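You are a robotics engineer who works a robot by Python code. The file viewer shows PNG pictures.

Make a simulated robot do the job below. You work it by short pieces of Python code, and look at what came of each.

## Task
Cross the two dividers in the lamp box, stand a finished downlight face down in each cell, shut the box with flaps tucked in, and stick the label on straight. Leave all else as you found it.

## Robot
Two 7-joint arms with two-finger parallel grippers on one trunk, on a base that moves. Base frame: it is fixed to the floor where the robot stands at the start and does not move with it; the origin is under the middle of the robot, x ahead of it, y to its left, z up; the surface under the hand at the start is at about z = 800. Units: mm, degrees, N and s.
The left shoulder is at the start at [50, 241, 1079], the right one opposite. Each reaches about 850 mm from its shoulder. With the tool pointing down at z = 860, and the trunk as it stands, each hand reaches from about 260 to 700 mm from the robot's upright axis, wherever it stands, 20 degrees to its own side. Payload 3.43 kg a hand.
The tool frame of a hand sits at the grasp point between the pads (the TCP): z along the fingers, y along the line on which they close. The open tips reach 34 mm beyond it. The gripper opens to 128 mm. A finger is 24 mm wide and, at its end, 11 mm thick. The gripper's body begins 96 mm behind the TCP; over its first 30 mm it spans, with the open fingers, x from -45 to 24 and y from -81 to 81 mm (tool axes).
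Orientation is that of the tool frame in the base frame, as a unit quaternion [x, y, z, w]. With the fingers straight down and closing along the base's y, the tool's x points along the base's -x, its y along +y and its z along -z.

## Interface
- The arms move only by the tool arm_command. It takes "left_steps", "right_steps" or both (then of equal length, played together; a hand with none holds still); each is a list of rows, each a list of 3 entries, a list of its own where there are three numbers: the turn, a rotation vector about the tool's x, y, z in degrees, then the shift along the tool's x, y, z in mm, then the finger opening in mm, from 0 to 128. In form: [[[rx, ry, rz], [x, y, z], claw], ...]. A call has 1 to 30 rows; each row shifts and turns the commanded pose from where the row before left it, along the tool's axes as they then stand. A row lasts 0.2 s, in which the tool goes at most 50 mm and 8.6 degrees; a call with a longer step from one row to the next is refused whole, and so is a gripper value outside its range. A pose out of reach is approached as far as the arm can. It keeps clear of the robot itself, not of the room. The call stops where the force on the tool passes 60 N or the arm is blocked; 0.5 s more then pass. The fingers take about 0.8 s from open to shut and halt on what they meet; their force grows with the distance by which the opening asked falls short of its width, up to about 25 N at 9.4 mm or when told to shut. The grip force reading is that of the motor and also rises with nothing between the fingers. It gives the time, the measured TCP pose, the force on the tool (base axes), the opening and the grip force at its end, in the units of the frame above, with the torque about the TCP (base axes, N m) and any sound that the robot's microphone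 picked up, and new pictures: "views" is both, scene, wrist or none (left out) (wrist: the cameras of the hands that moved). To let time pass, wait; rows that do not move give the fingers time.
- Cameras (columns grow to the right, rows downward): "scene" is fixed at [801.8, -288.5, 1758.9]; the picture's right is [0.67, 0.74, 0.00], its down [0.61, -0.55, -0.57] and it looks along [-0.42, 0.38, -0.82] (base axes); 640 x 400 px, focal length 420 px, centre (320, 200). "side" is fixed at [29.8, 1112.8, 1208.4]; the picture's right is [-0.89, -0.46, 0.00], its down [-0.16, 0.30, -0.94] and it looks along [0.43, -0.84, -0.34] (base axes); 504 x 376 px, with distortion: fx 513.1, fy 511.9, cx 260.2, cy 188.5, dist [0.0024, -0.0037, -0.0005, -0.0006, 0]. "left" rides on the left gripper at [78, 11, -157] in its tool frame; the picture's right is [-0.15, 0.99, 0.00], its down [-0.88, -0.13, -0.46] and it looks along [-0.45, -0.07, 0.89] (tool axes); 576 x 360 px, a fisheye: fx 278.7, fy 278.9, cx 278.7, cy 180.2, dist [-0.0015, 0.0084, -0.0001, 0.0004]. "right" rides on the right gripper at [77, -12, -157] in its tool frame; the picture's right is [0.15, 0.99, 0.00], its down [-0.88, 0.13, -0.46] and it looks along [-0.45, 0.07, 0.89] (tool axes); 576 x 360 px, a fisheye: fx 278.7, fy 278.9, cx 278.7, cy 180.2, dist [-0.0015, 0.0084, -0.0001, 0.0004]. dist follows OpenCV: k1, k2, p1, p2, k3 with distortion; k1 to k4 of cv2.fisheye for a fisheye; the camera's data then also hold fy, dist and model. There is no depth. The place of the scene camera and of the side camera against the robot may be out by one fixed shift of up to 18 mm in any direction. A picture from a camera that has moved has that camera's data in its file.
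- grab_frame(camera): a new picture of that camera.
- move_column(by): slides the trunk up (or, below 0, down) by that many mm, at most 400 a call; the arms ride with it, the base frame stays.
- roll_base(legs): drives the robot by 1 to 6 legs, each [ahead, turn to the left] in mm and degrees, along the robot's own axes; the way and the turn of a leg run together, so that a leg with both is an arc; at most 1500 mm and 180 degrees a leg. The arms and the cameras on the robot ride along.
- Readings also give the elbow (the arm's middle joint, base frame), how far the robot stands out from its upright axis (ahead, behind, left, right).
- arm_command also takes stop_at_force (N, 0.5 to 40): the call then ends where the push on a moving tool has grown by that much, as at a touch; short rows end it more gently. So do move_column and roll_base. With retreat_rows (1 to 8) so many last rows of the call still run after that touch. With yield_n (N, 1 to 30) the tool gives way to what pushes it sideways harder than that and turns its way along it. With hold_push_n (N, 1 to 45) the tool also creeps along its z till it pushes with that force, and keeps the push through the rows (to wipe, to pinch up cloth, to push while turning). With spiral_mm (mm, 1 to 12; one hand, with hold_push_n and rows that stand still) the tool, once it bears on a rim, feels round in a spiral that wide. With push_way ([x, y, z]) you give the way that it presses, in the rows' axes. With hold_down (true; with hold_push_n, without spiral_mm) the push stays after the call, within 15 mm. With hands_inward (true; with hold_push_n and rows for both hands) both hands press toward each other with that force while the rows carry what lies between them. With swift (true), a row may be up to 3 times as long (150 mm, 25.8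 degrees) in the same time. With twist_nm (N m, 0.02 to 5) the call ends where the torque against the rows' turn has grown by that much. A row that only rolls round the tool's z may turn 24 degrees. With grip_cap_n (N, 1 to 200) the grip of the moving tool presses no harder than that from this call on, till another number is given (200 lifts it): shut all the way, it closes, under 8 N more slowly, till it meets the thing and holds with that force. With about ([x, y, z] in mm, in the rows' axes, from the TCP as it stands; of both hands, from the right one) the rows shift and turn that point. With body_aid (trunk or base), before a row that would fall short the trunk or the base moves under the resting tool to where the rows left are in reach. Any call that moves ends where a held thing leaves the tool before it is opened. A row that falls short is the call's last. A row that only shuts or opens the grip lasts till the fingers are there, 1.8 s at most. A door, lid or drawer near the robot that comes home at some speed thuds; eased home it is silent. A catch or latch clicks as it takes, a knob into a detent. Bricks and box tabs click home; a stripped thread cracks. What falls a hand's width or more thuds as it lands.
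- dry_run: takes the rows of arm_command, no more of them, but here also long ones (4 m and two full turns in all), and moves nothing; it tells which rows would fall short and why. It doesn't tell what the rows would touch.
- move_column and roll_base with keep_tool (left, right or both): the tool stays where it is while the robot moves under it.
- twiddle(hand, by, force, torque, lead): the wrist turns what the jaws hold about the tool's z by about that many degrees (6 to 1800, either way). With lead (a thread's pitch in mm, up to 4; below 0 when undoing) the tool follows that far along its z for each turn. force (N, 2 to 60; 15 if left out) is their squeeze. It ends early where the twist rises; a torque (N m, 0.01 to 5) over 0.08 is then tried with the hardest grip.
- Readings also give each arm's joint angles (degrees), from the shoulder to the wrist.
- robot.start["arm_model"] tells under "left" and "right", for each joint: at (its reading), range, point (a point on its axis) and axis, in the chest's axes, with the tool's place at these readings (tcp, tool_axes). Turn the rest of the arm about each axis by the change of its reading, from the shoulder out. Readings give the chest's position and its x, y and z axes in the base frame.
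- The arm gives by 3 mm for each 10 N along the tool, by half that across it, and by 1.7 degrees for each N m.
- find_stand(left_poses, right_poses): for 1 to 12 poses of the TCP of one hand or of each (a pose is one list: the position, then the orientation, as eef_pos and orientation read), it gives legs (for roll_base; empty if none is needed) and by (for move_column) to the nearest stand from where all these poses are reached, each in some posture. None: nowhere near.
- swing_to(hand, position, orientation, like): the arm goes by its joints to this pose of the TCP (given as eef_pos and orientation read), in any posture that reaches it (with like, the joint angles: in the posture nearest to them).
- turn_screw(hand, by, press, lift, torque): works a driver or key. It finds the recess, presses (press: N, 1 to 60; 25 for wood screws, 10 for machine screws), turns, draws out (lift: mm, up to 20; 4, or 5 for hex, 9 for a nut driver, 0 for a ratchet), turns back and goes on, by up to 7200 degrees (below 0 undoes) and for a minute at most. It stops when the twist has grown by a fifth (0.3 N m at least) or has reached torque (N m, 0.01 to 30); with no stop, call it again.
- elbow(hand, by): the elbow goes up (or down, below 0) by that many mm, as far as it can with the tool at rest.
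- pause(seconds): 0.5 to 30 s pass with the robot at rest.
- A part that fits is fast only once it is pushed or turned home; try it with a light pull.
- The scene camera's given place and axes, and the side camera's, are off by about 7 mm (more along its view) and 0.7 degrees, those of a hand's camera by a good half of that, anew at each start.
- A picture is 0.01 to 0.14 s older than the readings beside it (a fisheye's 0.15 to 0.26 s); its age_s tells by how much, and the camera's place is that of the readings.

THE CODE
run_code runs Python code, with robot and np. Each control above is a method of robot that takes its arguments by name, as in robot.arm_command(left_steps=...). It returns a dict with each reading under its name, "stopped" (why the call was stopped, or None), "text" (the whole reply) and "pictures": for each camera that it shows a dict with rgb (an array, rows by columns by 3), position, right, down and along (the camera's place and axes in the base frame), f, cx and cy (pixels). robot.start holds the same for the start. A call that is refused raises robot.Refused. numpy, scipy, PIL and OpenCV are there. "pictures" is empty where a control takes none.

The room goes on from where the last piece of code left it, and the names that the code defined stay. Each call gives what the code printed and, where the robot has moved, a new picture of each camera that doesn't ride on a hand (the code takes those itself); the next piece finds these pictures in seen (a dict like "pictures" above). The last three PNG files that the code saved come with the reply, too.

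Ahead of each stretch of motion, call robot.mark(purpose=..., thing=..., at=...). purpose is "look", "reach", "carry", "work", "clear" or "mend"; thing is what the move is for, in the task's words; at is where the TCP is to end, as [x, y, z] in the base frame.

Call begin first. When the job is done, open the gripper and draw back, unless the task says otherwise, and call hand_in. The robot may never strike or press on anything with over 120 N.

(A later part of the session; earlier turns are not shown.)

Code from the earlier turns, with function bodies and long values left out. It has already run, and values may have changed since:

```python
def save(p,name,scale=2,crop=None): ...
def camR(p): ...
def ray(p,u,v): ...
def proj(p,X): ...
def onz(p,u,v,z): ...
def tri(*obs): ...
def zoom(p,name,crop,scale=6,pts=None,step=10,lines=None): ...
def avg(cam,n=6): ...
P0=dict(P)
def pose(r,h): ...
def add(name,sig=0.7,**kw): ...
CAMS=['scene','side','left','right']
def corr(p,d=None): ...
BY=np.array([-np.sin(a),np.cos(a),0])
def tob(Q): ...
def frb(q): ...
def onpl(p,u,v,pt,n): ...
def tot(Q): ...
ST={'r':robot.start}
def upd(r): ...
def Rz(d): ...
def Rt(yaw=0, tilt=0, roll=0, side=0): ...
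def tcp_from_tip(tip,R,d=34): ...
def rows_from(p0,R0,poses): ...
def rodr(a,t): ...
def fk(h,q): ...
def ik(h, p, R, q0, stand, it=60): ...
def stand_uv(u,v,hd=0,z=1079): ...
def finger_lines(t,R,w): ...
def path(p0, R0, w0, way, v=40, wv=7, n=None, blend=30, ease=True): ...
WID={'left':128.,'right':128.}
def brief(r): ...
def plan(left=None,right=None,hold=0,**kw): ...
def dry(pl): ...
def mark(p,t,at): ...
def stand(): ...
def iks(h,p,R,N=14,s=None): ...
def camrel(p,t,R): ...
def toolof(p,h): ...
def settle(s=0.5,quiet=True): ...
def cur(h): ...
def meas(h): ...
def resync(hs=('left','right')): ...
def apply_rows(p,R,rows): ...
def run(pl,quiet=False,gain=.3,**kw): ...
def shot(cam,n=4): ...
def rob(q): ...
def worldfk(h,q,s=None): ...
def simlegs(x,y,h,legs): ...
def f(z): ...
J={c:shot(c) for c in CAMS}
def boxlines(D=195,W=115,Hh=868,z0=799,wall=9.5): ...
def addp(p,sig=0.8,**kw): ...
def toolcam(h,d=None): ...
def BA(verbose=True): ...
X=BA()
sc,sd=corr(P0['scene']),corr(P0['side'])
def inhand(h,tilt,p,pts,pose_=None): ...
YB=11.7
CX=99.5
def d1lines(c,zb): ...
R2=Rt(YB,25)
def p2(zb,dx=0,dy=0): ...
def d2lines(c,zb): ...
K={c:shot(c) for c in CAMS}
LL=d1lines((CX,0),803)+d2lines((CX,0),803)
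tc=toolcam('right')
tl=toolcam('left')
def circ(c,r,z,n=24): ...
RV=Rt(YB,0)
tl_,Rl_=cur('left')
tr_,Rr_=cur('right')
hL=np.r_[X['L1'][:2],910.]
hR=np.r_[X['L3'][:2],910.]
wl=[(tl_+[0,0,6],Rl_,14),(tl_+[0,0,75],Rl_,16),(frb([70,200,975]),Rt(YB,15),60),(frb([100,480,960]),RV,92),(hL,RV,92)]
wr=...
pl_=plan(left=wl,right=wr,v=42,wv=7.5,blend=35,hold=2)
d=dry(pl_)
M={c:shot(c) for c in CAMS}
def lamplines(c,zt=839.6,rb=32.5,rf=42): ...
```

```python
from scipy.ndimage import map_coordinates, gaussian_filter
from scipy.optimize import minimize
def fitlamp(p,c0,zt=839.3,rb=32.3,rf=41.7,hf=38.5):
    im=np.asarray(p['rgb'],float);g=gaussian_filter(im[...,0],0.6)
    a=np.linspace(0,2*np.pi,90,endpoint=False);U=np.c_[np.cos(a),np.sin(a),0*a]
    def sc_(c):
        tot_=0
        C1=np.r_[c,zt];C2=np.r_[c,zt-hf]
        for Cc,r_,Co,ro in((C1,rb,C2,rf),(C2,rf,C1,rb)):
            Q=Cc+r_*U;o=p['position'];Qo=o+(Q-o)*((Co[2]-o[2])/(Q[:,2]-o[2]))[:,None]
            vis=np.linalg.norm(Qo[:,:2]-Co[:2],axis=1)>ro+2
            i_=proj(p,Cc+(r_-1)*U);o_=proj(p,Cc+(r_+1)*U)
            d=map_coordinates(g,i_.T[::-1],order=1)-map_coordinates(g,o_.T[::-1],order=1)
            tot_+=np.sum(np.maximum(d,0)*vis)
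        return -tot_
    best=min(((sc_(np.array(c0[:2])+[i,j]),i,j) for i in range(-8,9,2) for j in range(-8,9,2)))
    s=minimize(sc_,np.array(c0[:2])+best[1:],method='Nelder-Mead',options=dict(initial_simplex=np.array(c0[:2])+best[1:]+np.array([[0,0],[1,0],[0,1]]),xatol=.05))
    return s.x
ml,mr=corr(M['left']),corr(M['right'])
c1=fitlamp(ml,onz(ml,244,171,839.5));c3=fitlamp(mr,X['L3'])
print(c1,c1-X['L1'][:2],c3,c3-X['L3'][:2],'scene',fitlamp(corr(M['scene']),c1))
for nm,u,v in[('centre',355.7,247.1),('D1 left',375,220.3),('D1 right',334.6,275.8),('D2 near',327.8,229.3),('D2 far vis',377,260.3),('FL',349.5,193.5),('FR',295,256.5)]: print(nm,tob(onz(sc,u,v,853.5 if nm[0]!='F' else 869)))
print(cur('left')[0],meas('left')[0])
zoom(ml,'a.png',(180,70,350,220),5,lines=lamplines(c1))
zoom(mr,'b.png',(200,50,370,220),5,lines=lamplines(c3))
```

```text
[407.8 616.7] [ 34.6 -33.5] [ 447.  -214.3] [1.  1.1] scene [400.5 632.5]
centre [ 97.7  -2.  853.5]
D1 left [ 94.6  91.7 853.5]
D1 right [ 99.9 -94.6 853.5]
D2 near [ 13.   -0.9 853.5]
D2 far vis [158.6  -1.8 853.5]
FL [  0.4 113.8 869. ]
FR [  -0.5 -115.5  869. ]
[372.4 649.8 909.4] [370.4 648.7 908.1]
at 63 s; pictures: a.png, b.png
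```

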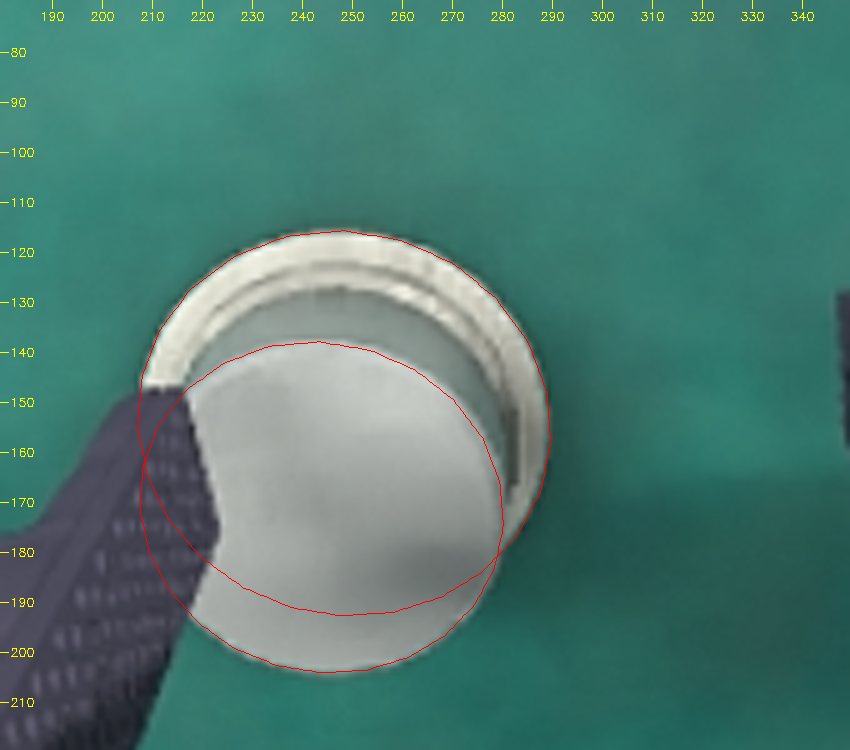

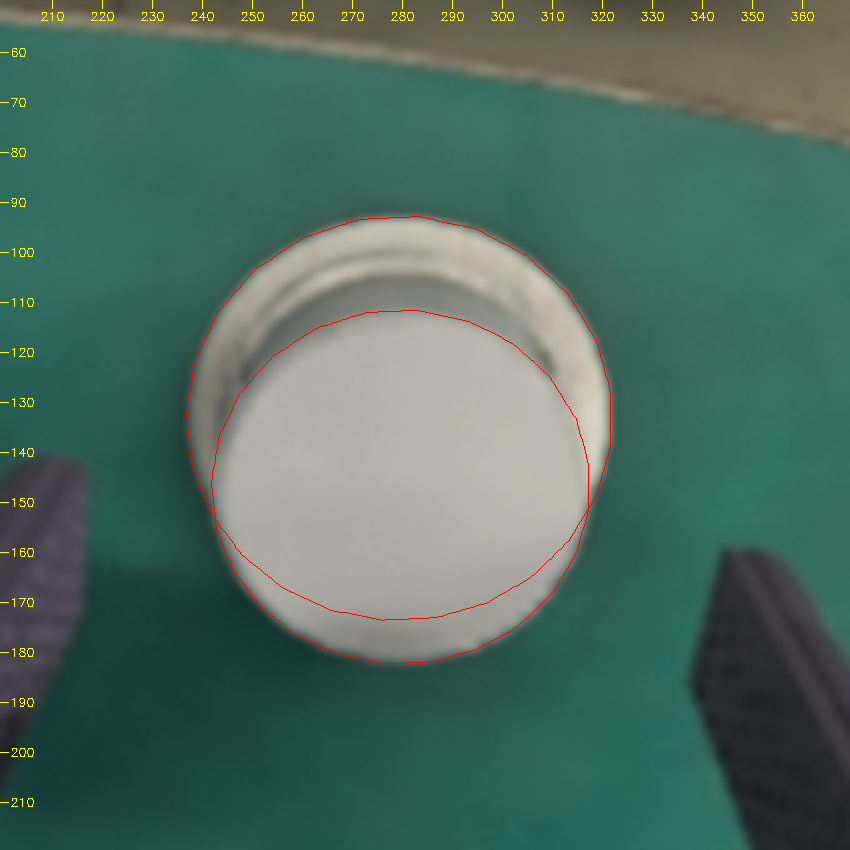

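```python
settle()
M={c:shot(c) for c in CAMS}
ml=corr(M['left'])
c1=fitlamp(ml,c1);print(c1)
zoom(ml,'a.png',(180,70,350,220),5,lines=lamplines(c1))
zoom(corr(M['scene']),'b.png',(425,110,525,190),8,lines=lamplines(c1)+lamplines(X['L2']))
zoom(corr(M['side']),'c.png',(60,230,235,340),6,lines=lamplines(c1)+lamplines(X['L2']))
```

```text
[409.6 604.7]
at 64 s; pictures: scene, side, a.png, b.png, c.png
```

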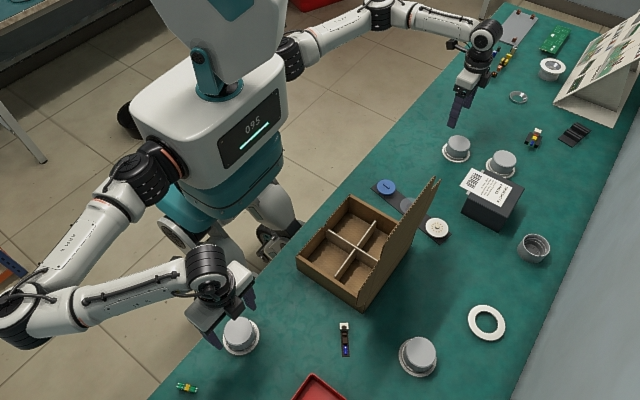

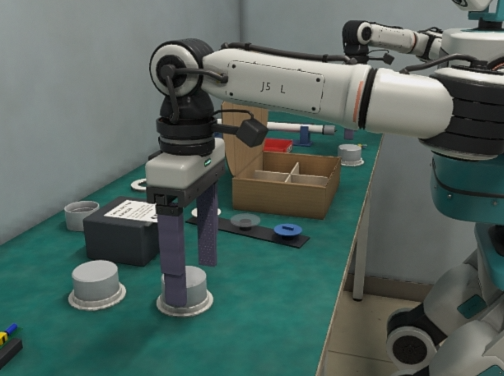

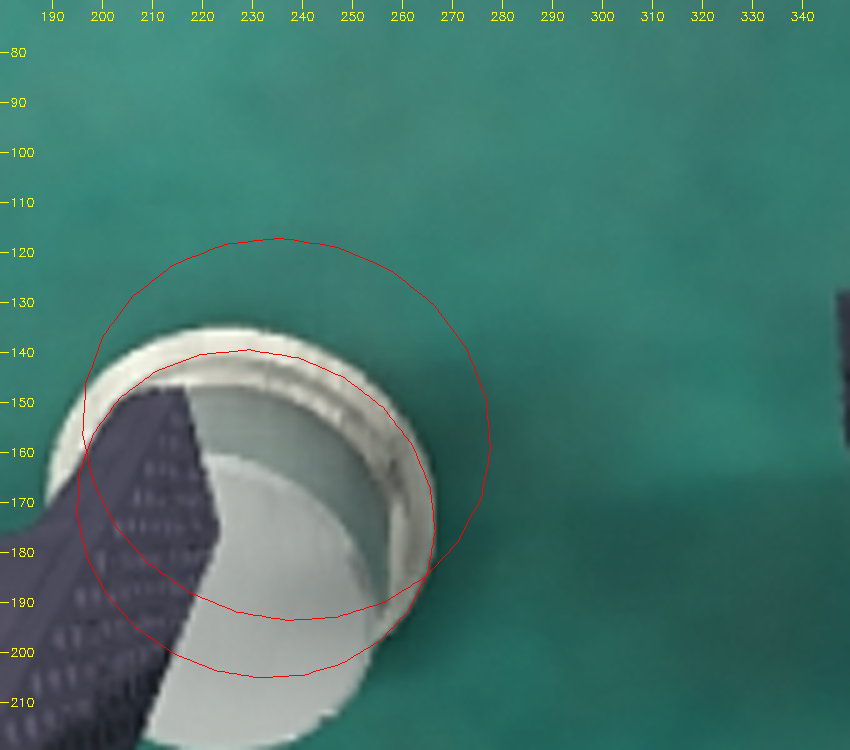

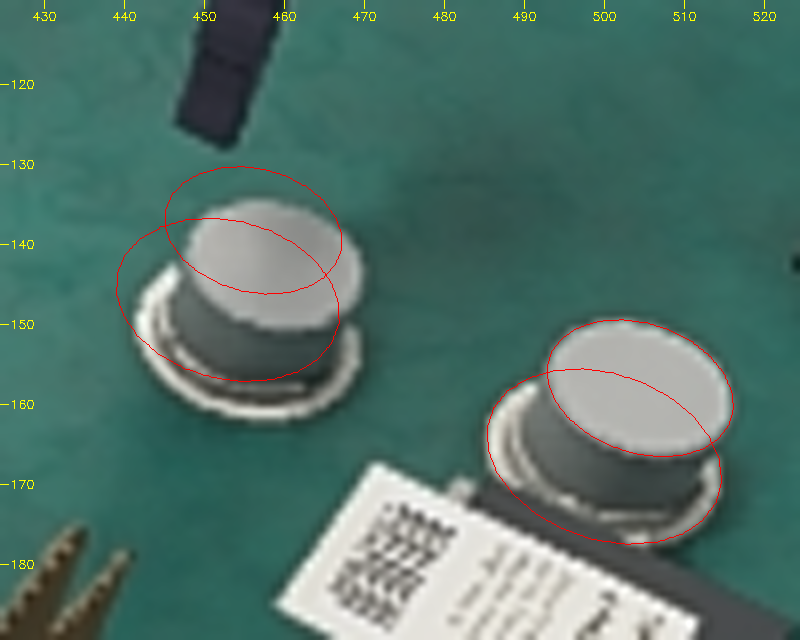

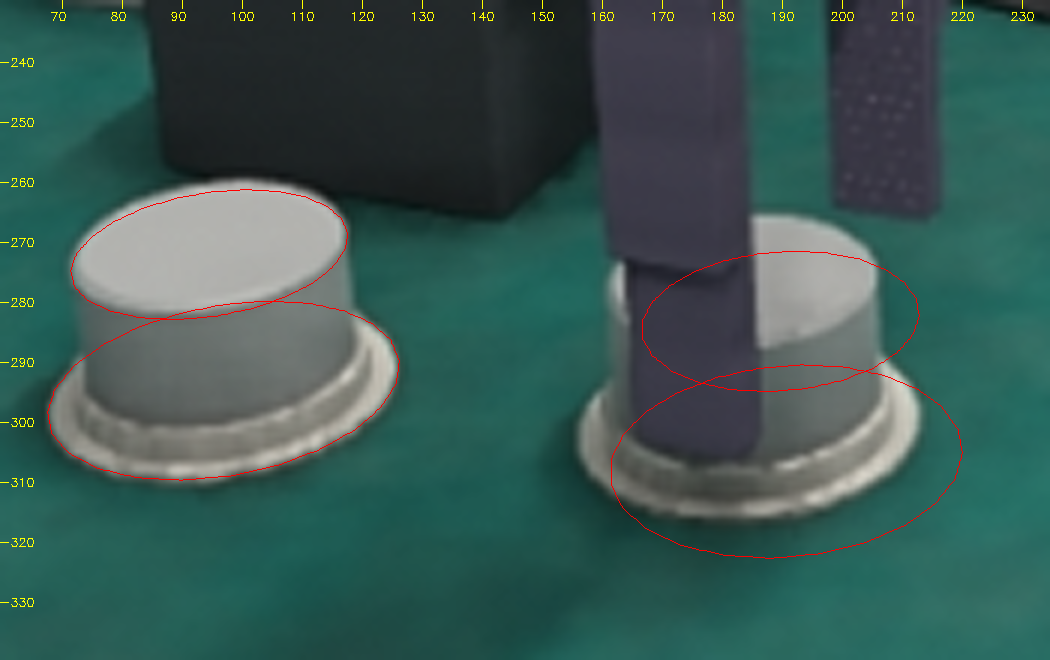

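```python
c1=fitlamp(ml,onz(ml,219,191,839.5));print(c1,fitlamp(corr(M['scene']),c1),fitlamp(corr(M['side']),c1),tob([*c1,0]))
zoom(ml,'a.png',(160,100,300,240),6,lines=lamplines(c1))
print(np.abs(np.asarray(seen['scene']['rgb'],float)-M['scene']['rgb'])[120:170,435:480].mean())
```

```text
[427.9 594.9] [426.2 595.3] [427.3 595.5] [148.  476.6   0. ]
0.6287407407407407
at 64 s; pictures: a.png
```

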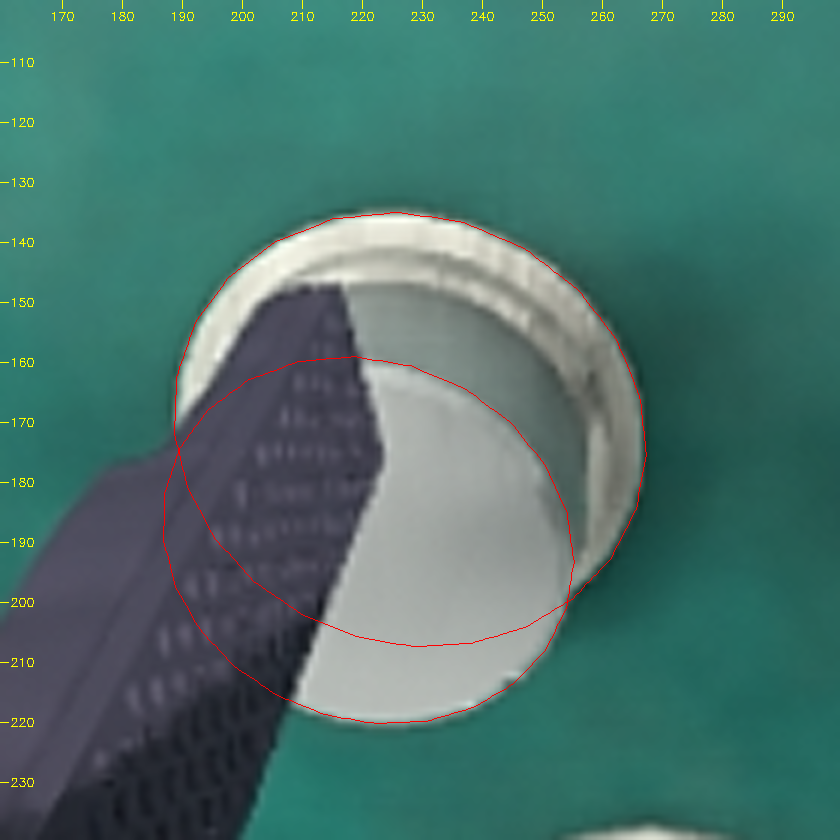

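```python
c1=np.array([427.3,595.1]);ZG=823+34
gl=np.r_[c1,ZG];gr=np.r_[c3,ZG]
pl_=plan(left=[(gl+[0,0,45],RV,92),(gl,RV,86)],right=[(gr+[0,0,35],RV,92),(gr,RV,86)],v=30,blend=18,hold=1)
d=dry(pl_);assert 'every row' in d['text']
mark('reach','downlights',gl)
r=run(pl_)
N={c:shot(c) for c in ['left','right']}
nl,nr=corr(N['left']),corr(N['right'])
a1,a3=fitlamp(nl,c1),fitlamp(nr,c3)
print(a1-cur('left')[0][:2],a3-cur('right')[0][:2])
ok=np.abs(a1-cur('left')[0][:2]).max()<4 and np.abs(a3-cur('right')[0][:2]).max()<4
if ok:
    z=[[[0,0,0],[0,0,0],50]]*2
    r=run(dict(left_steps=z,right_steps=z))
    N={c:shot(c) for c in ['left','right']};nl,nr=corr(N['left']),corr(N['right'])
    a1,a3=fitlamp(nl,c1),fitlamp(nr,c3)
    OFF={h:cur(h)[1].inv().apply(np.r_[a,800]-cur(h)[0]) for h,a in(('left',a1),('right',a3))};print(OFF)
zoom(nl,'a.png',(200,50,370,220),5,lines=lamplines(a1))
zoom(nr,'b.png',(200,50,370,220),5,lines=lamplines(a3))
```

```text
dry 7 rows: every row is in reach
left off [-1.5 -0.5 -1. ] [ 0.4  0.2 -0.5]
right off [-0.1  0.5  0.9] [ 0.1  0.1 -0. ]
left: p=[425.8 594.6 856. ] F=[-0.4  0.8  0.2] M=[0.01, 0.0, -0.01] w=85.6 g=0.1 q=[ 100.   63. -103.   75.   96.  -88.   10.]
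right: p=[ 446.9 -213.8  857.9] F=[ 0.5 -0.5  0. ] M=[0.0, 0.01, 0.02] w=86.6 g=0.1 q=[ 102.   79. -100.  129.   93.  -90.   52.] 
 stopped: None {'t': 65.4, "left joints allow a turn about the tool's z of": [180.0, -160.0], "right joints allow a turn about the tool's z of": [120.0, -220.0]} chest [44.3, 22.2, 1080.8]
[-0.1  0.9] [ 0.1 -1.1]
left off [-1.2 -0.1 -0.8] [ 0.3 -0.  -0.3]
right off [-0.   0.2  0.6] [ 0.1  0.1 -0. ]
left: p=[425.7 594.9 855.9] F=[-0.7  0.7 -0.3] M=[0.02, -0.01, 0.0] w=62.5 g=24.9 q=[ 100.   63. -103.   74.   96.  -88.   10.]
right: p=[ 446.9 -213.9  857.9] F=[-0.6 -0.2  0.5] M=[0.03, 0.0, 0.0] w=62.6 g=24.9 q=[ 102.   79. -100.  129.   93.  -90.   52.] 
 stopped: None {'t': 66.6, "left joints allow a turn about the tool's z of": [180.0, -160.0], "right joints allow a turn about the tool's z of": [120.0, -220.0]} chest [44.3, 22.3, 1080.8]
{'left': array([ 0.2,  0.1, 56.5]), 'right': array([ 0. ,  0.2, 57.5])}
at 67 s; pictures: scene, side, a.png, b.png
```

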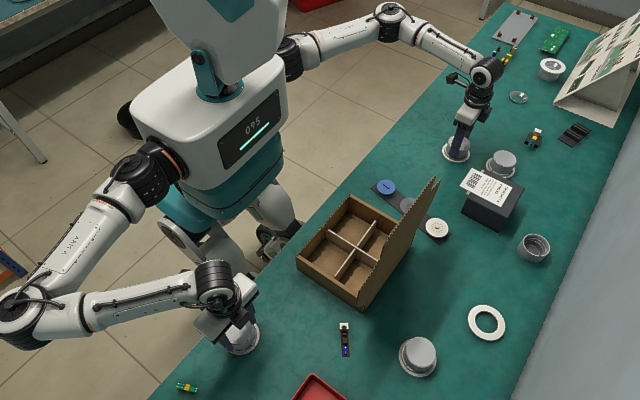

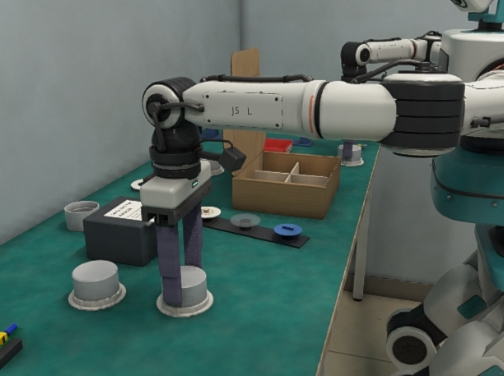

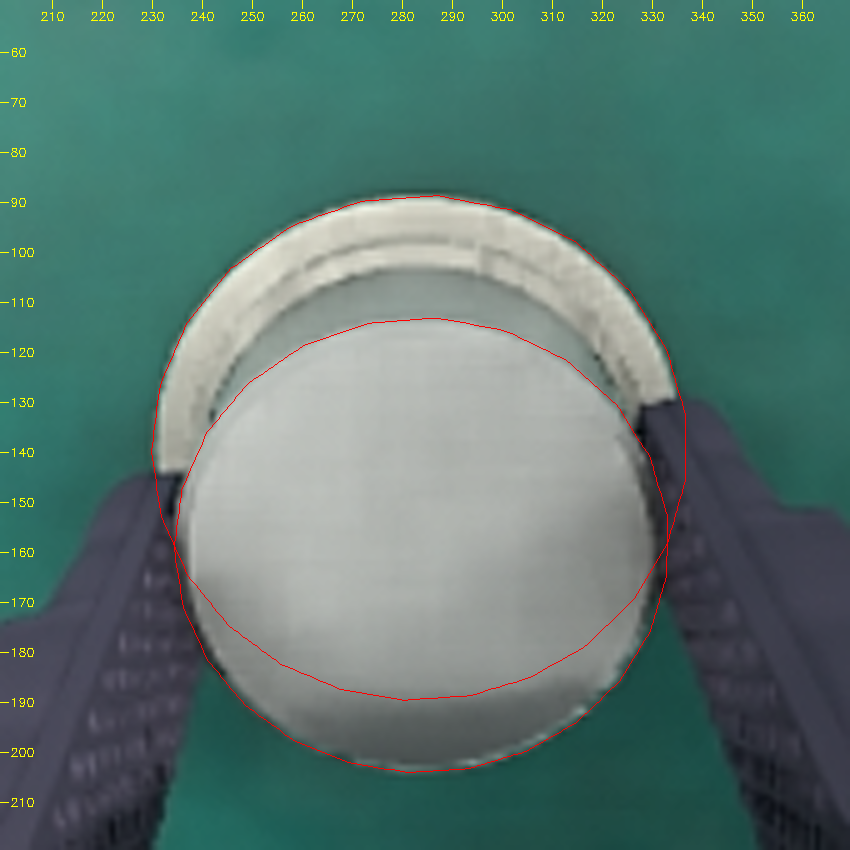

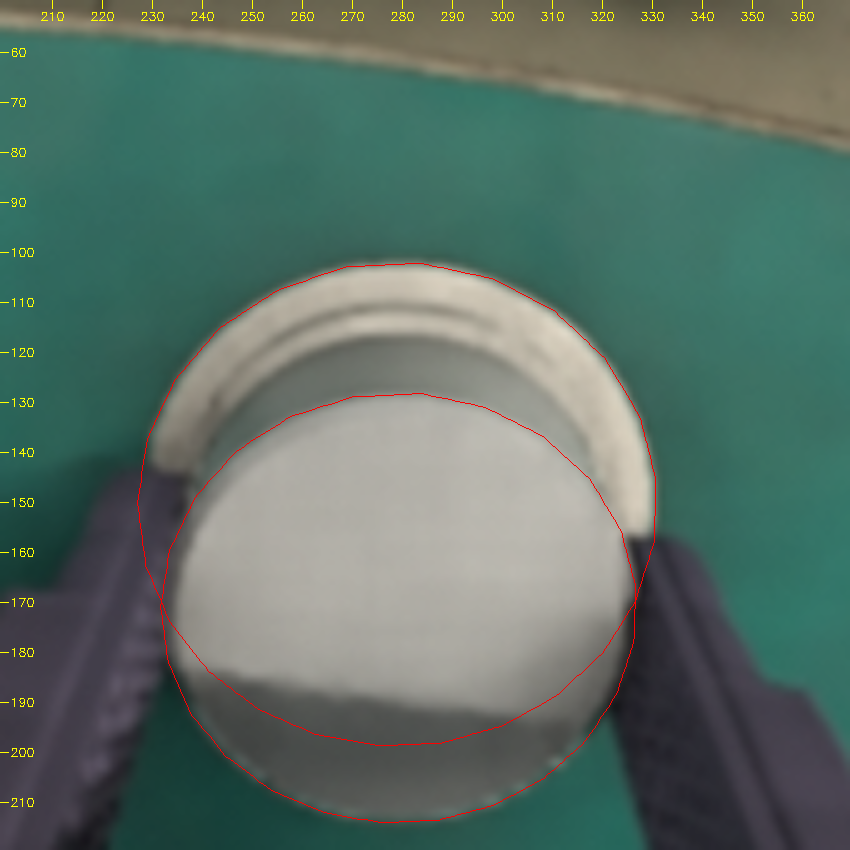

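```python
tl_,_=cur('left');tr_,_=cur('right')
cFR=frb([50.5,-50.5,859.5]);cFL=frb([49.5,50,859])
wl=[(tl_+[0,0,60],RV,50),(frb([95,400,945]),RV,50),(frb([52,225,950]),RV,50)]
wr=[(tr_+[0,0,88],RV,50),(cFR+[0,0,95],RV,50),(cFR+[0,0,75],RV,50)]
pl_=plan(left=wl,right=wr,v=38,blend=35,hold=1)
for k in pl_:
    for row in pl_[k]: row[2]=50
d=dry(pl_);assert 'every row' in d['text']
mark('carry','downlight',cFR)
r=run(pl_)
def crosslines(z=853.5): return [[frb([94.6,92.5,z]),frb([99.9,-93.8,z])],[frb([13,-0.2,z]),frb([181,-1.2,z])]]
def boxtop(): return [boxlines(195.5,114.3,869,799.5,9.6)[i] for i in(0,2)]
N={c:shot(c) for c in ['left','right','scene']}
t,R=cur('right')
zoom(corr(N['right']),'a.png',(150,30,450,270),4,lines=crosslines()+boxtop()+[circ(t,41.5,t[2]-56.5),circ(t,41.5,853.5)],step=20)
zoom(corr(N['left']),'b.png',(0,30,300,270),4,lines=crosslines()+boxtop(),step=20)
```

```text
dry 13 rows: every row is in reach
left off [-0.9  0.5  0. ] [-0.   0.1 -0. ]
right off [-1.2  0.8  0.3] [ 0.1  0.1 -0. ]
left: p=[384.  329.5 950. ] F=[ 0.7 -0.1 -1.7] M=[0.0, 0.05, 0.03] w=62.5 g=25.2 q=[111.  52. -95. 113. 106. -95.  60.]
right: p=[438.1  59.8 934.8] F=[ 0.1  0.6 -1.9] M=[-0.01, -0.02, -0.01] w=62.6 g=25.1 q=[106.  24. -92. 106. 106. -90.  84.] 
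 stopped: None {'t': 69.6, "left joints allow a turn about the tool's z of": [230.0, -110.0], "right joints allow a turn about the tool's z of": [90.0, -250.0]} chest [43.9, 23.4, 1084.6]
at 70 s; pictures: scene, side, a.png, b.png
```

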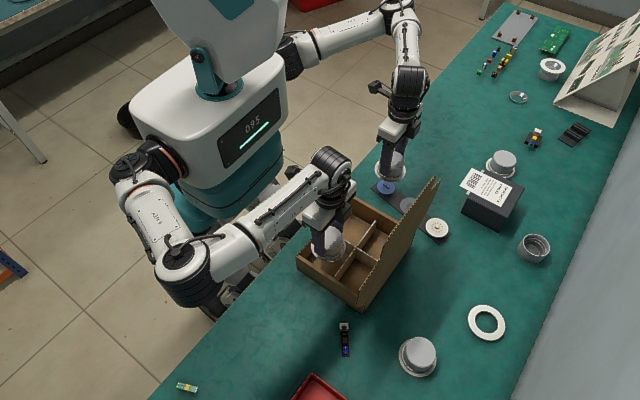

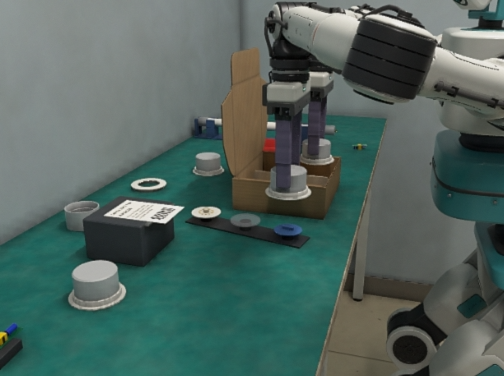

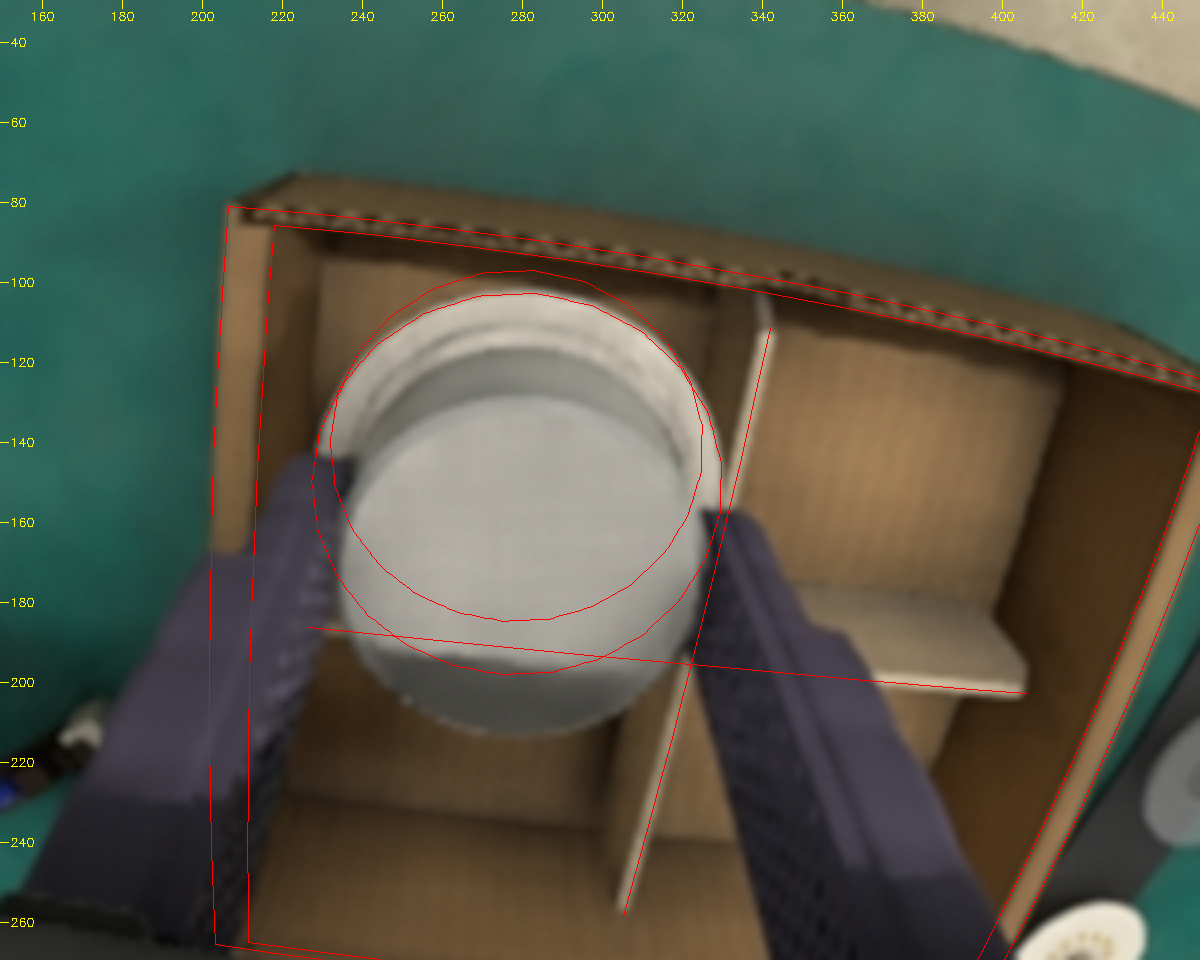

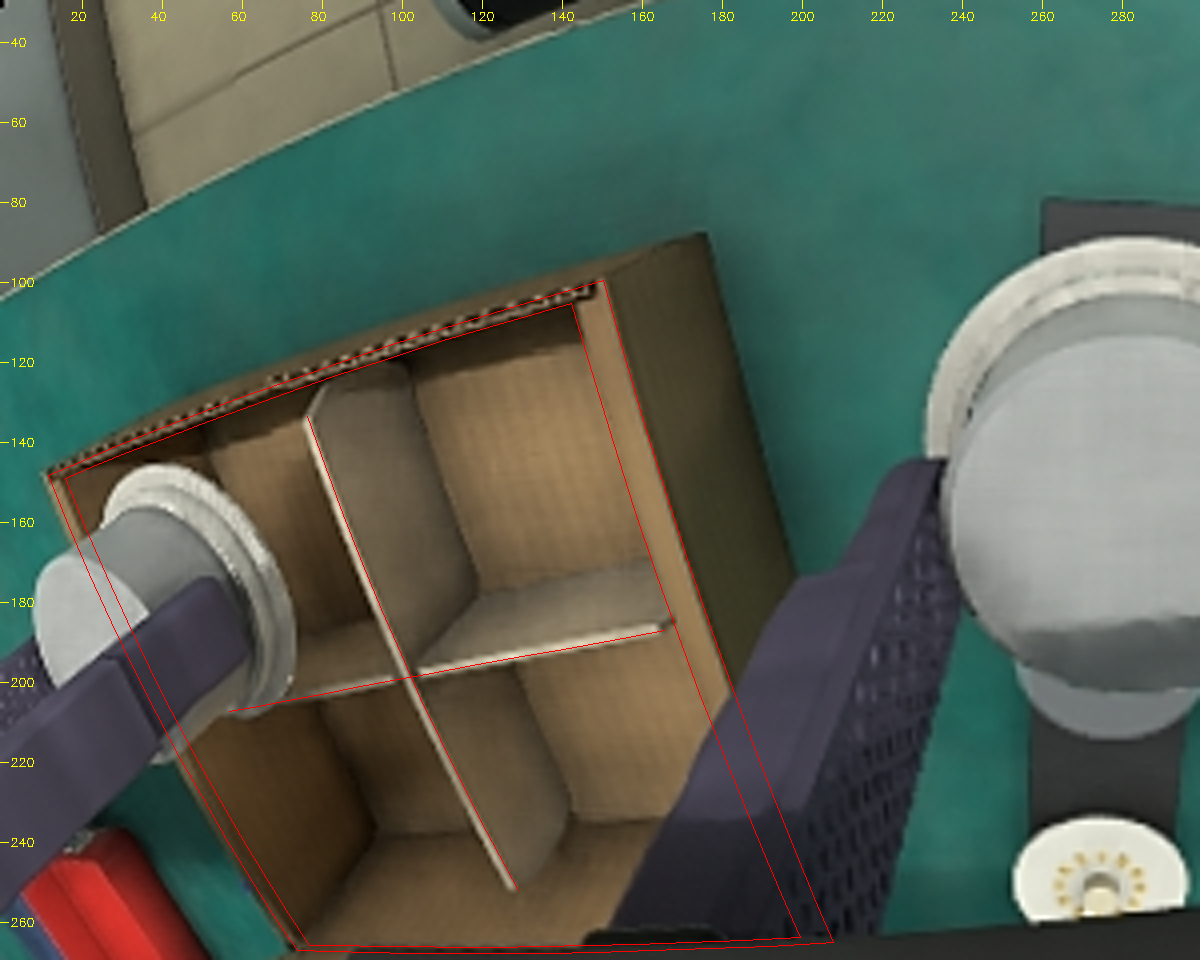

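```python
cFR=frb([50.8,-51.5,859.5])
def setdown(h,c,R,over=7,under=4):
    pl_=plan(**{h:[(c+[0,0,over],R,50)]},v=24)
    for row in pl_[h+'_steps']: row[2]=50
    r=run(pl_,quiet=True)
    if r['stopped'] or r[h+'_force'][2]>0.8: brief(r);raise SystemExit
    pl_=plan(**{h:[(c-[0,0,under],R,50)]},n=4,ease=False)
    r=run(pl_,stop_at_force=3.5);return r
r=setdown('right',cFR,RV)
print(tob(meas('right')[0]))
```

```text
right off [ 0.5 -0.5  5.3] [ 0.1  0.1 -0. ]
left: p=[383.6 329.  949.5] F=[ 0.7 -0.2 -2.6] M=[0.02, 0.02, 0.01] w=62.5 g=25.2 q=[110.  52. -96. 114. 106. -95.  60.]
right: p=[440.3  57.5 860.8] F=[-0.2  0.3 -1.3] M=[-0.01, -0.03, -0.02] w=62.6 g=24.9 q=[ 99.  24. -98. 108.  97. -84.  85.] 
 stopped: stopped in row 4 (right hand): the force on the tool changed by as much as was asked; the commanded pose now lies on the row's line, as far along as the tool got {'t': 72.0, "right joints allow a turn about the tool's z of": [90.0, -250.0], 'stopped in row 4 (right hand)': "the force on the tool changed by as much as was asked; the commanded pose now lies on the row's line, as far along as the tool got"} chest [43.8, 21.8, 1084.7]
[ 51.2 -52.1 860.8]
at 72 s; pictures: scene, side
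```

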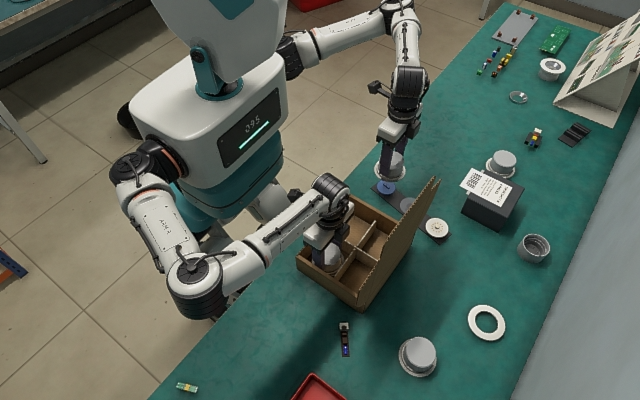

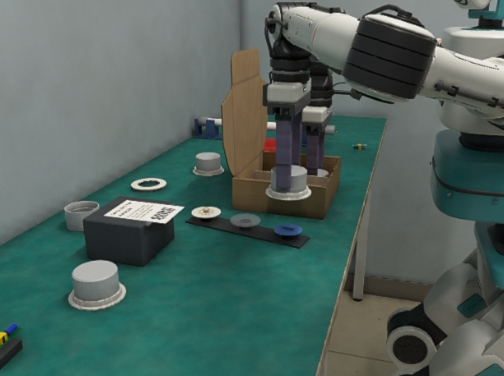

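```python
def boxpts(x0,x1,y0,y1,z0,z1,st=8):
    ax=[np.linspace(a,b,max(2,int(np.ceil((b-a)/st))+1)) for a,b in((x0,x1),(y0,y1),(z0,z1))]
    G=np.stack(np.meshgrid(*ax,indexing='ij'),-1);m=np.zeros(G.shape[:3],bool);m[[0,-1]]=1;m[:,[0,-1]]=1;m[:,:,[0,-1]]=1;return G[m]
def cyl(r,z0,z1): return np.array([[r*np.cos(a),r*np.sin(a),z] for a in np.linspace(0,6.28,20) for z in np.arange(z0,z1+1,10)])
def grip_parts(h,w):
    cy=11 if h=='left' else -12;w=w/2;hw=max(75,w+17)
    return dict(fing=np.vstack([boxpts(-12,12,w,w+11,-10,34,5),boxpts(-12,12,-w-11,-w,-10,34,5),boxpts(-13,13,w,w+16.5,-96,-10,6),boxpts(-13,13,-w-16.5,-w,-96,-10,6)]),
      body=np.vstack([boxpts(-24,24,-hw,hw,-150,-96),boxpts(-45,-24,-18,18,-148,-100),cyl(42,-200,-150),cyl(55,-280,-200)]),
      cam=np.vstack([boxpts(65,108,cy-20,cy+20,-190,-148),boxpts(35,70,cy-8,cy+8,-190,-170)]))
def lid_dist(Q):
    q=tob(Q);dx=q[:,0]-(196+0.03*(q[:,2]-868))
    d1=np.sqrt(dx**2+np.maximum(np.abs(q[:,1])-165,0)**2+np.maximum(q[:,2]-1050,0)**2)
    d2=np.sqrt(dx**2+np.maximum(np.abs(q[:,1])-104,0)**2+np.maximum(q[:,2]-1122,0)**2)
    return np.minimum(d1,d2)-2
def check(h,rows,dist=lid_dist,lamp=None,show=True):
    p,R=cur(h);q=np.array(ST['r'][h+'_joint angles']);out=[]
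    for row in rows:
        p,R=apply_rows(p,R,[row]);q,e,pts=ik(h,p,R,q,stand(),it=14)
        d={k:dist(p+R.apply(v)).min() for k,v in grip_parts(h,row[2]).items()}
        d['arm']=dist(np.linspace(pts[3],pts[5],20)).min()-52
        if lamp is not None: d['lamp']=dist(p+R.apply(lamp)).min()
        out.append(d)
        if show: print(tob(p),{k:round(v) for k,v in d.items()},round(e,1),tob(pts[3]))
    return {k:round(min(d[k] for d in out)) for k in out[0]}
c4=fitlamp(corr(N['scene']),X['L4']);print(c4,X['L4'])
c4=X['L4'][:2]
R4=Rt(YB+60,30)
def lampgrip(c,R,tilt,zt=823):
    f=R.apply([0,0,1]);f[2]=0;f=f/max(np.linalg.norm(f),1e-9)
    return tcp_from_tip(np.r_[c[:2],zt]+f*9*np.tan(np.radians(tilt)),R)
g4=lampgrip(c4,R4,30);h4=g4-R4.apply([0,0,25])+[0,0,32]
tr_,_=cur('right');tl_,_=cur('left')
wr=[(tr_+[0,0,60],RV,70),(tr_+[0,0,85],RV,72),(frb([75,-220,955]),Rt(YB+25,12),90),(frb([270,-270,940]),R4,90),(h4,R4,90)]
wl=[(tl_,RV,50),(tl_+[0,0,1],RV,50),(frb([51,200,950]),RV,50),(cFL+[0,0,88],RV,50),(cFL+[0,0,75],RV,50)]
pr_=plan(right=wr,v=42,wv=7.5,blend=40)['right_steps']
print(check('right',pr_))
```

```text
[742.8  46.1] [742.6  47.5 837.9]
[ 51.2 -52.1 881.4] {'fing': 130, 'body': 95, 'cam': 183, 'arm': 98} 0.0 [   0.1 -346.4 1149.5]
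[ 51.2 -52.1 926. ] {'fing': 132, 'body': 96, 'cam': 185, 'arm': 105} 0.0 [  -9.7 -345.8 1183.8]
[ 53.1 -65.6 944.4] {'fing': 127, 'body': 102, 'cam': 186, 'arm': 114} 0.0 [ -20.3 -359.3 1197.5]
[  59.5 -110.9  949. ] {'fing': 114, 'body': 100, 'cam': 189, 'arm': 121} 0.0 [ -42.8 -404.  1194.7]
[  65.3 -151.7  951.3] {'fing': 106, 'body': 98, 'cam': 197, 'arm': 135} 0.0 [ -68.3 -443.1 1184.7]
[  71.7 -191.4  953.4] {'fing': 110, 'body': 102, 'cam': 205, 'arm': 156} 0.0 [ -97.6 -477.5 1169.6]
[  90.1 -218.9  953.5] {'fing': 108, 'body': 101, 'cam': 205, 'arm': 169} 0.0 [-116.9 -497.2 1153. ]
[ 123.6 -232.5  951.3] {'fing': 82, 'body': 86, 'cam': 192, 'arm': 161} 0.0 [-119.8 -502.6 1138.2]
[ 160.3 -241.9  948.4] {'fing': 54, 'body': 73, 'cam': 181, 'arm': 152} 0.0 [-114.4 -501.3 1126.2]
[ 196.9 -251.3  945.6] {'fing': 37, 'body': 74, 'cam': 179, 'arm': 151} 0.0 [-104.6 -496.  1115.2]
[ 233.6 -260.6  942.8] {'fing': 40, 'body': 78, 'cam': 188, 'arm': 158} 0.0 [ -89.7 -485.5 1104.6]
[ 266.  -258.2  938.1] {'fing': 52, 'body': 78, 'cam': 194, 'arm': 162} 0.0 [ -69.5 -468.1 1093.2]
[ 288.1 -234.   930.3] {'fing': 49, 'body': 54, 'cam': 172, 'arm': 139} 0.0 [ -47.6 -444.4 1087.9]
[ 306.1 -198.1  920.6] {'fing': 45, 'body': 31, 'cam': 142, 'arm': 107} 0.0 [ -27.  -416.5 1082.1]
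[ 324.1 -162.3  910.9] {'fing': 43, 'body': 28, 'cam': 116, 'arm': 78} 0.0 [  -8.3 -383.7 1076.9]
[ 333.1 -144.3  906.1] {'fing': 49, 'body': 27, 'cam': 105, 'arm': 63} 0.0 [   0.1 -364.9 1073.5]
{'fing': 37, 'body': 27, 'cam': 105, 'arm': 63}
at 72 s; pictures: none, as the robot has not moved
```

```python
Z=lambda w,n=1:[[[0,0,0],[0,0,0],w] for i in range(n)]
WID['right']=70
pr_=Z(70)+plan(right=wr,v=42,wv=7.5,blend=40)['right_steps']+Z(90,1)
cFL=frb([49.5,49.8,859])
pl2=plan(left=[(cFL+[0,0,90],RV,50),(cFL+[0,0,7],RV,50)],n=len(pr_)-5,blend=15)['left_steps']
pl_=dict(right_steps=pr_,left_steps=Z(50,5)+[[a,b,50] for a,b,c in pl2])
p,R=cur('left')
for row in pl_['left_steps']: p,R=apply_rows(p,R,[row]);print(tob(p),end=' ')
d=dry(pl_);assert 'every row' in d['text']
mark('carry','downlight',cFL)
r=run(pl_)
assert not r['stopped'] and r['left_force'][2]<0.5
pl_=plan(left=[(cFL-[0,0,4],RV,50)],n=4,ease=False)
r=run(pl_,stop_at_force=3.5);print(tob(meas('left')[0]))
N={c:shot(c) for c in ['left','right','scene']}
nr=corr(N['right']);c4=fitlamp(nr,c4);print(c4)
zoom(nr,'a.png',(150,30,450,270),4,lines=lamplines(c4),step=20)
zoom(corr(N['left']),'b.png',(100,30,400,270),4,lines=crosslines()+boxtop(),step=20)
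```

```text
[ 51.8 225.2 950. ] [ 51.8 225.2 950. ] [ 51.8 225.2 950. ] [ 51.8 225.2 950. ] [ 51.8 225.2 950. ] [ 51.6 214.4 949.9] [ 51.4 192.9 949.8] [ 51.1 171.4 949.7] [ 50.8 149.8 949.6] [ 50.5 128.3 949.4] [ 50.2 106.8 949.3] [ 50.   85.2 949.2] [ 49.7  63.7 949.1] [ 49.5  50.7 940.5] [ 49.5  49.8 919.8] [ 49.5  49.8 898.3] [ 49.5  49.8 876.8] [ 49.5  49.8 866. ] dry 18 rows: every row is in reach
right off [-0.8  1.7  0.5] [ 0.  -0.3  0.1]
left off [-0.2  0.9  0.1] [-0.1  0.1 -0. ]
left: p=[417.8 157.9 866.1] F=[-0.5  0.  -2.4] M=[-0.01, -0.02, -0.02] w=62.5 g=25.1 q=[102.  22. -99. 106.  99. -82.  81.]
right: p=[734.2  26.1 906.6] F=[-0.4  0.   0. ] M=[0.02, -0.01, 0.02] w=89.9 g=0.0 q=[ 90.  29. -85.  55. 104. -69. -34.] 
 stopped: None {'t': 76.4, "left joints allow a turn about the tool's z of": [250.0, -90.0], "right joints allow a turn about the tool's z of": [210.0, -130.0]} chest [44.0, 22.4, 1083.4]
left off [-0.4  1.1  5. ] [-0.1  0.1 -0. ]
left: p=[417.6 158.1 860. ] F=[-1.1  1.9  3.2] M=[-0.13, 0.02, -0.04] w=62.4 g=25.0 q=[ 101.   22. -100.  106.   99.  -81.   81.]
right: p=[733.8  25.9 906.9] F=[0.2 0.2 0.2] M=[0.01, 0.0, -0.03] w=89.9 g=0.0 q=[ 90.  29. -85.  55. 104. -69. -34.] 
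 stopped: stopped in row 4 (left hand): the force on the tool changed by as much as was asked; the commanded pose now lies on the row's line, as far along as the tool got {'t': 77.8, "left joints allow a turn about the tool's z of": [250.0, -90.0], 'stopped in row 4 (left hand)': "the force on the tool changed by as much as was asked; the commanded pose now lies on the row's line, as far along as the tool got"} chest [44.0, 22.5, 1084.4]
[ 49.4  51.  860. ]
[743.   48.2]
at 78 s; pictures: scene, side, a.png, b.png
```

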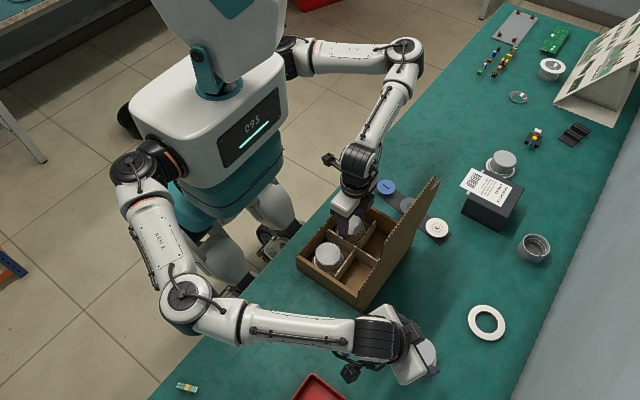

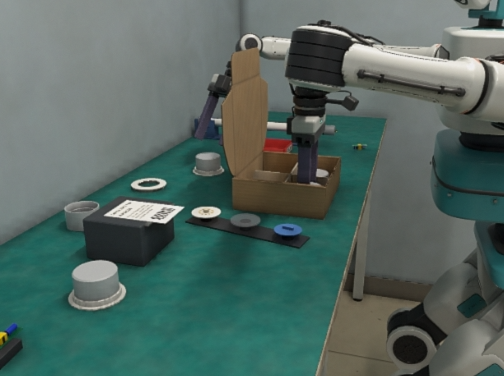

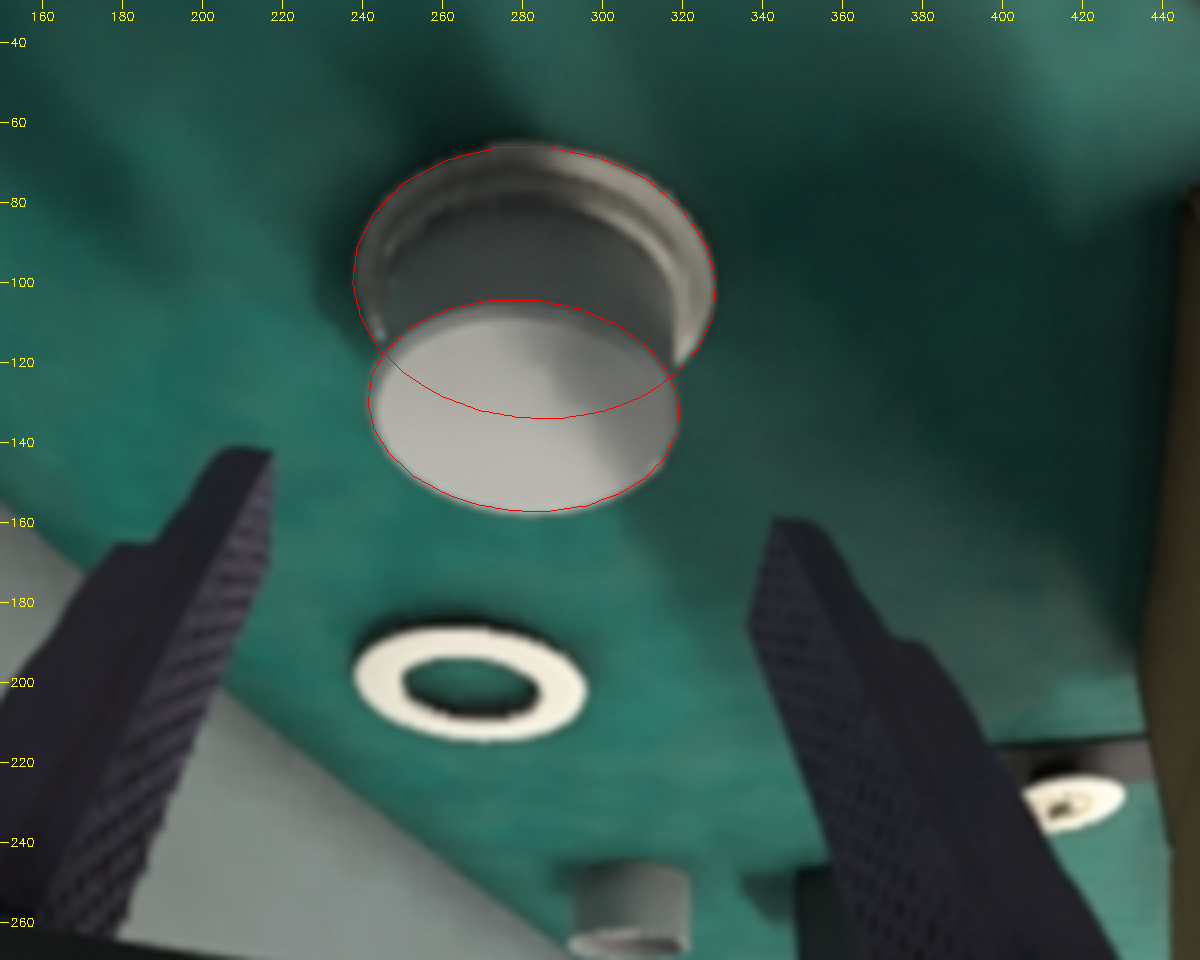

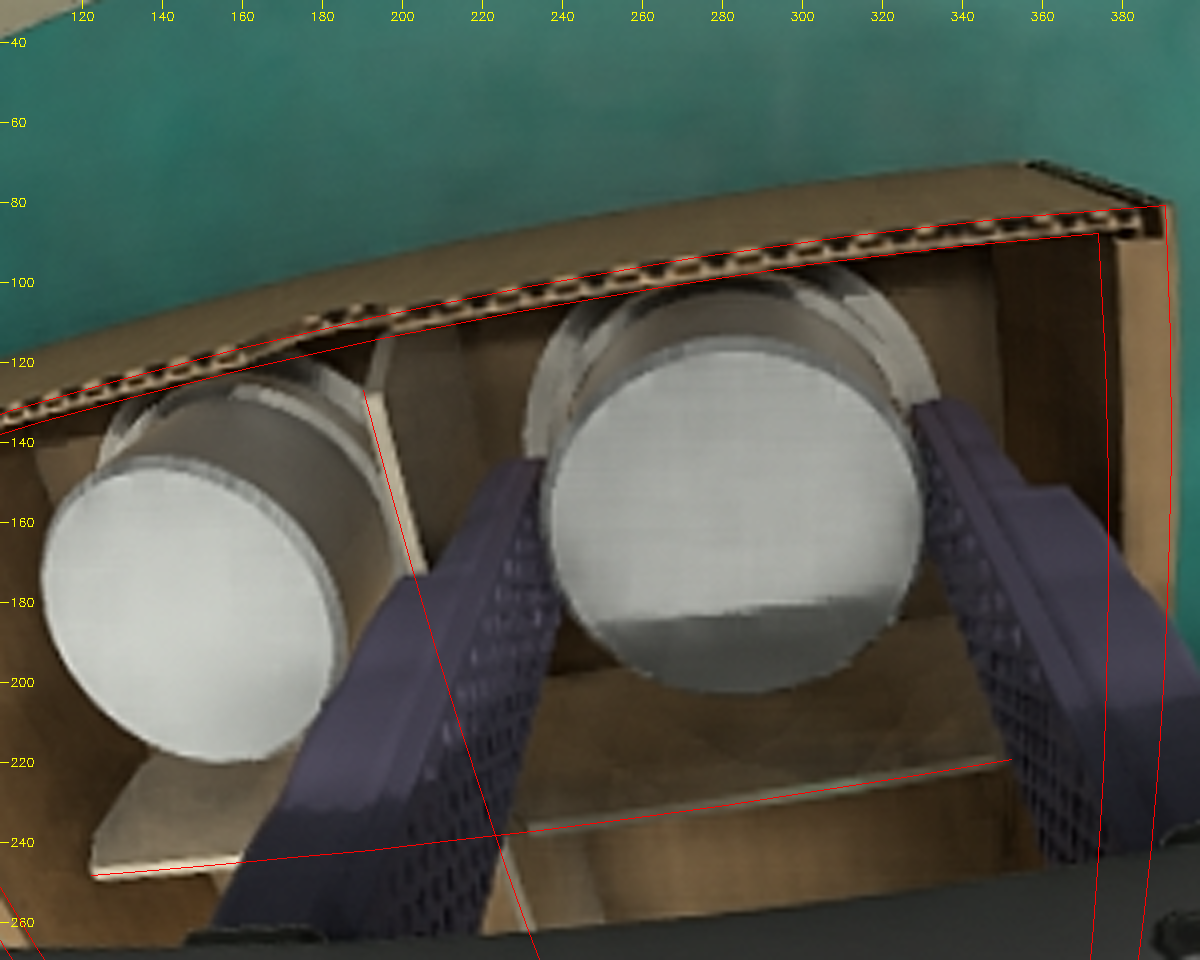

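```python
c2=X['L2'][:2];R2L=Rt(YB,22)
g2=lampgrip(c2,R2L,22);h2=g2-R2L.apply([0,0,25])+[0,0,32]
tl_,_=cur('left');WID['left']=68
wl=[(tl_+[0,0,60],RV,68),(tl_+[0,0,85],RV,70),(frb([80,230,955]),Rt(YB,10),90),(frb([205,470,945]),R2L,90),(h2,R2L,90)]
ll=Z(68)+plan(left=wl,v=42,wv=7.5,blend=40)['left_steps']+Z(90,1)
print(check('left',ll,show=False))
g4=lampgrip(c4,R4,30)
rr=plan(right=[(g4,R4,84)],n=6)['right_steps'];rr+=Z(84,1)+Z(50,len(ll)-len(rr)-1)
print(check('right',rr,show=False))
pl_=dict(left_steps=ll,right_steps=rr)
d=dry(pl_);assert 'every row' in d['text']
mark('reach','downlights',g2)
r=run(pl_)
N={c:shot(c) for c in ['left','right','scene']}
nl,nr=corr(N['left']),corr(N['right']);a4=fitlamp(nr,c4);c2=fitlamp(nl,c2);print(a4,c4,c2)
OFF['right']=cur('right')[1].inv().apply(np.r_[a4,800]-cur('right')[0]);print(OFF)
zoom(nr,'a.png',(200,50,370,220),5,lines=lamplines(a4))
zoom(nl,'b.png',(200,50,370,220),5,lines=lamplines(c2))
zoom(corr(N['scene']),'c.png',(280,180,420,320),7,lines=crosslines())
```

```text
{'fing': 90, 'body': 96, 'cam': 184, 'arm': 99}
{'fing': 50, 'body': 27, 'cam': 101, 'arm': 41}
dry 18 rows: every row is in reach
left off [-0.3  0.9 -0.1] [0.1 0.1 0.3]
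right off [-0.2  1.7  0.9] [-0.1 -0.3  0.1]
left: p=[532.5 641.9 909.6] F=[ 0.7 -0.3 -0.5] M=[0.03, 0.01, -0.02] w=89.9 g=0.0 q=[ 99.  58. -97.  62.  93. -71.   2.]
right: p=[739.1  38.7 853.3] F=[-0.5  0.  -0.2] M=[-0.01, -0.03, 0.02] w=63.0 g=25.4 q=[ 85.  26. -85.  51. 102. -65. -37.] 
 stopped: None {'t': 82.1, "left joints allow a turn about the tool's z of": [170.0, -170.0], "right joints allow a turn about the tool's z of": [210.0, -130.0]} chest [45.0, 22.1, 1084.1]
[742.4  48.5] [743.   48.2] [553.  642.3]
{'left': array([ 0.2,  0.1, 56.5]), 'right': array([16.5,  0.4, 51.3])}
at 82 s; pictures: scene, side, a.png, b.png, c.png
```

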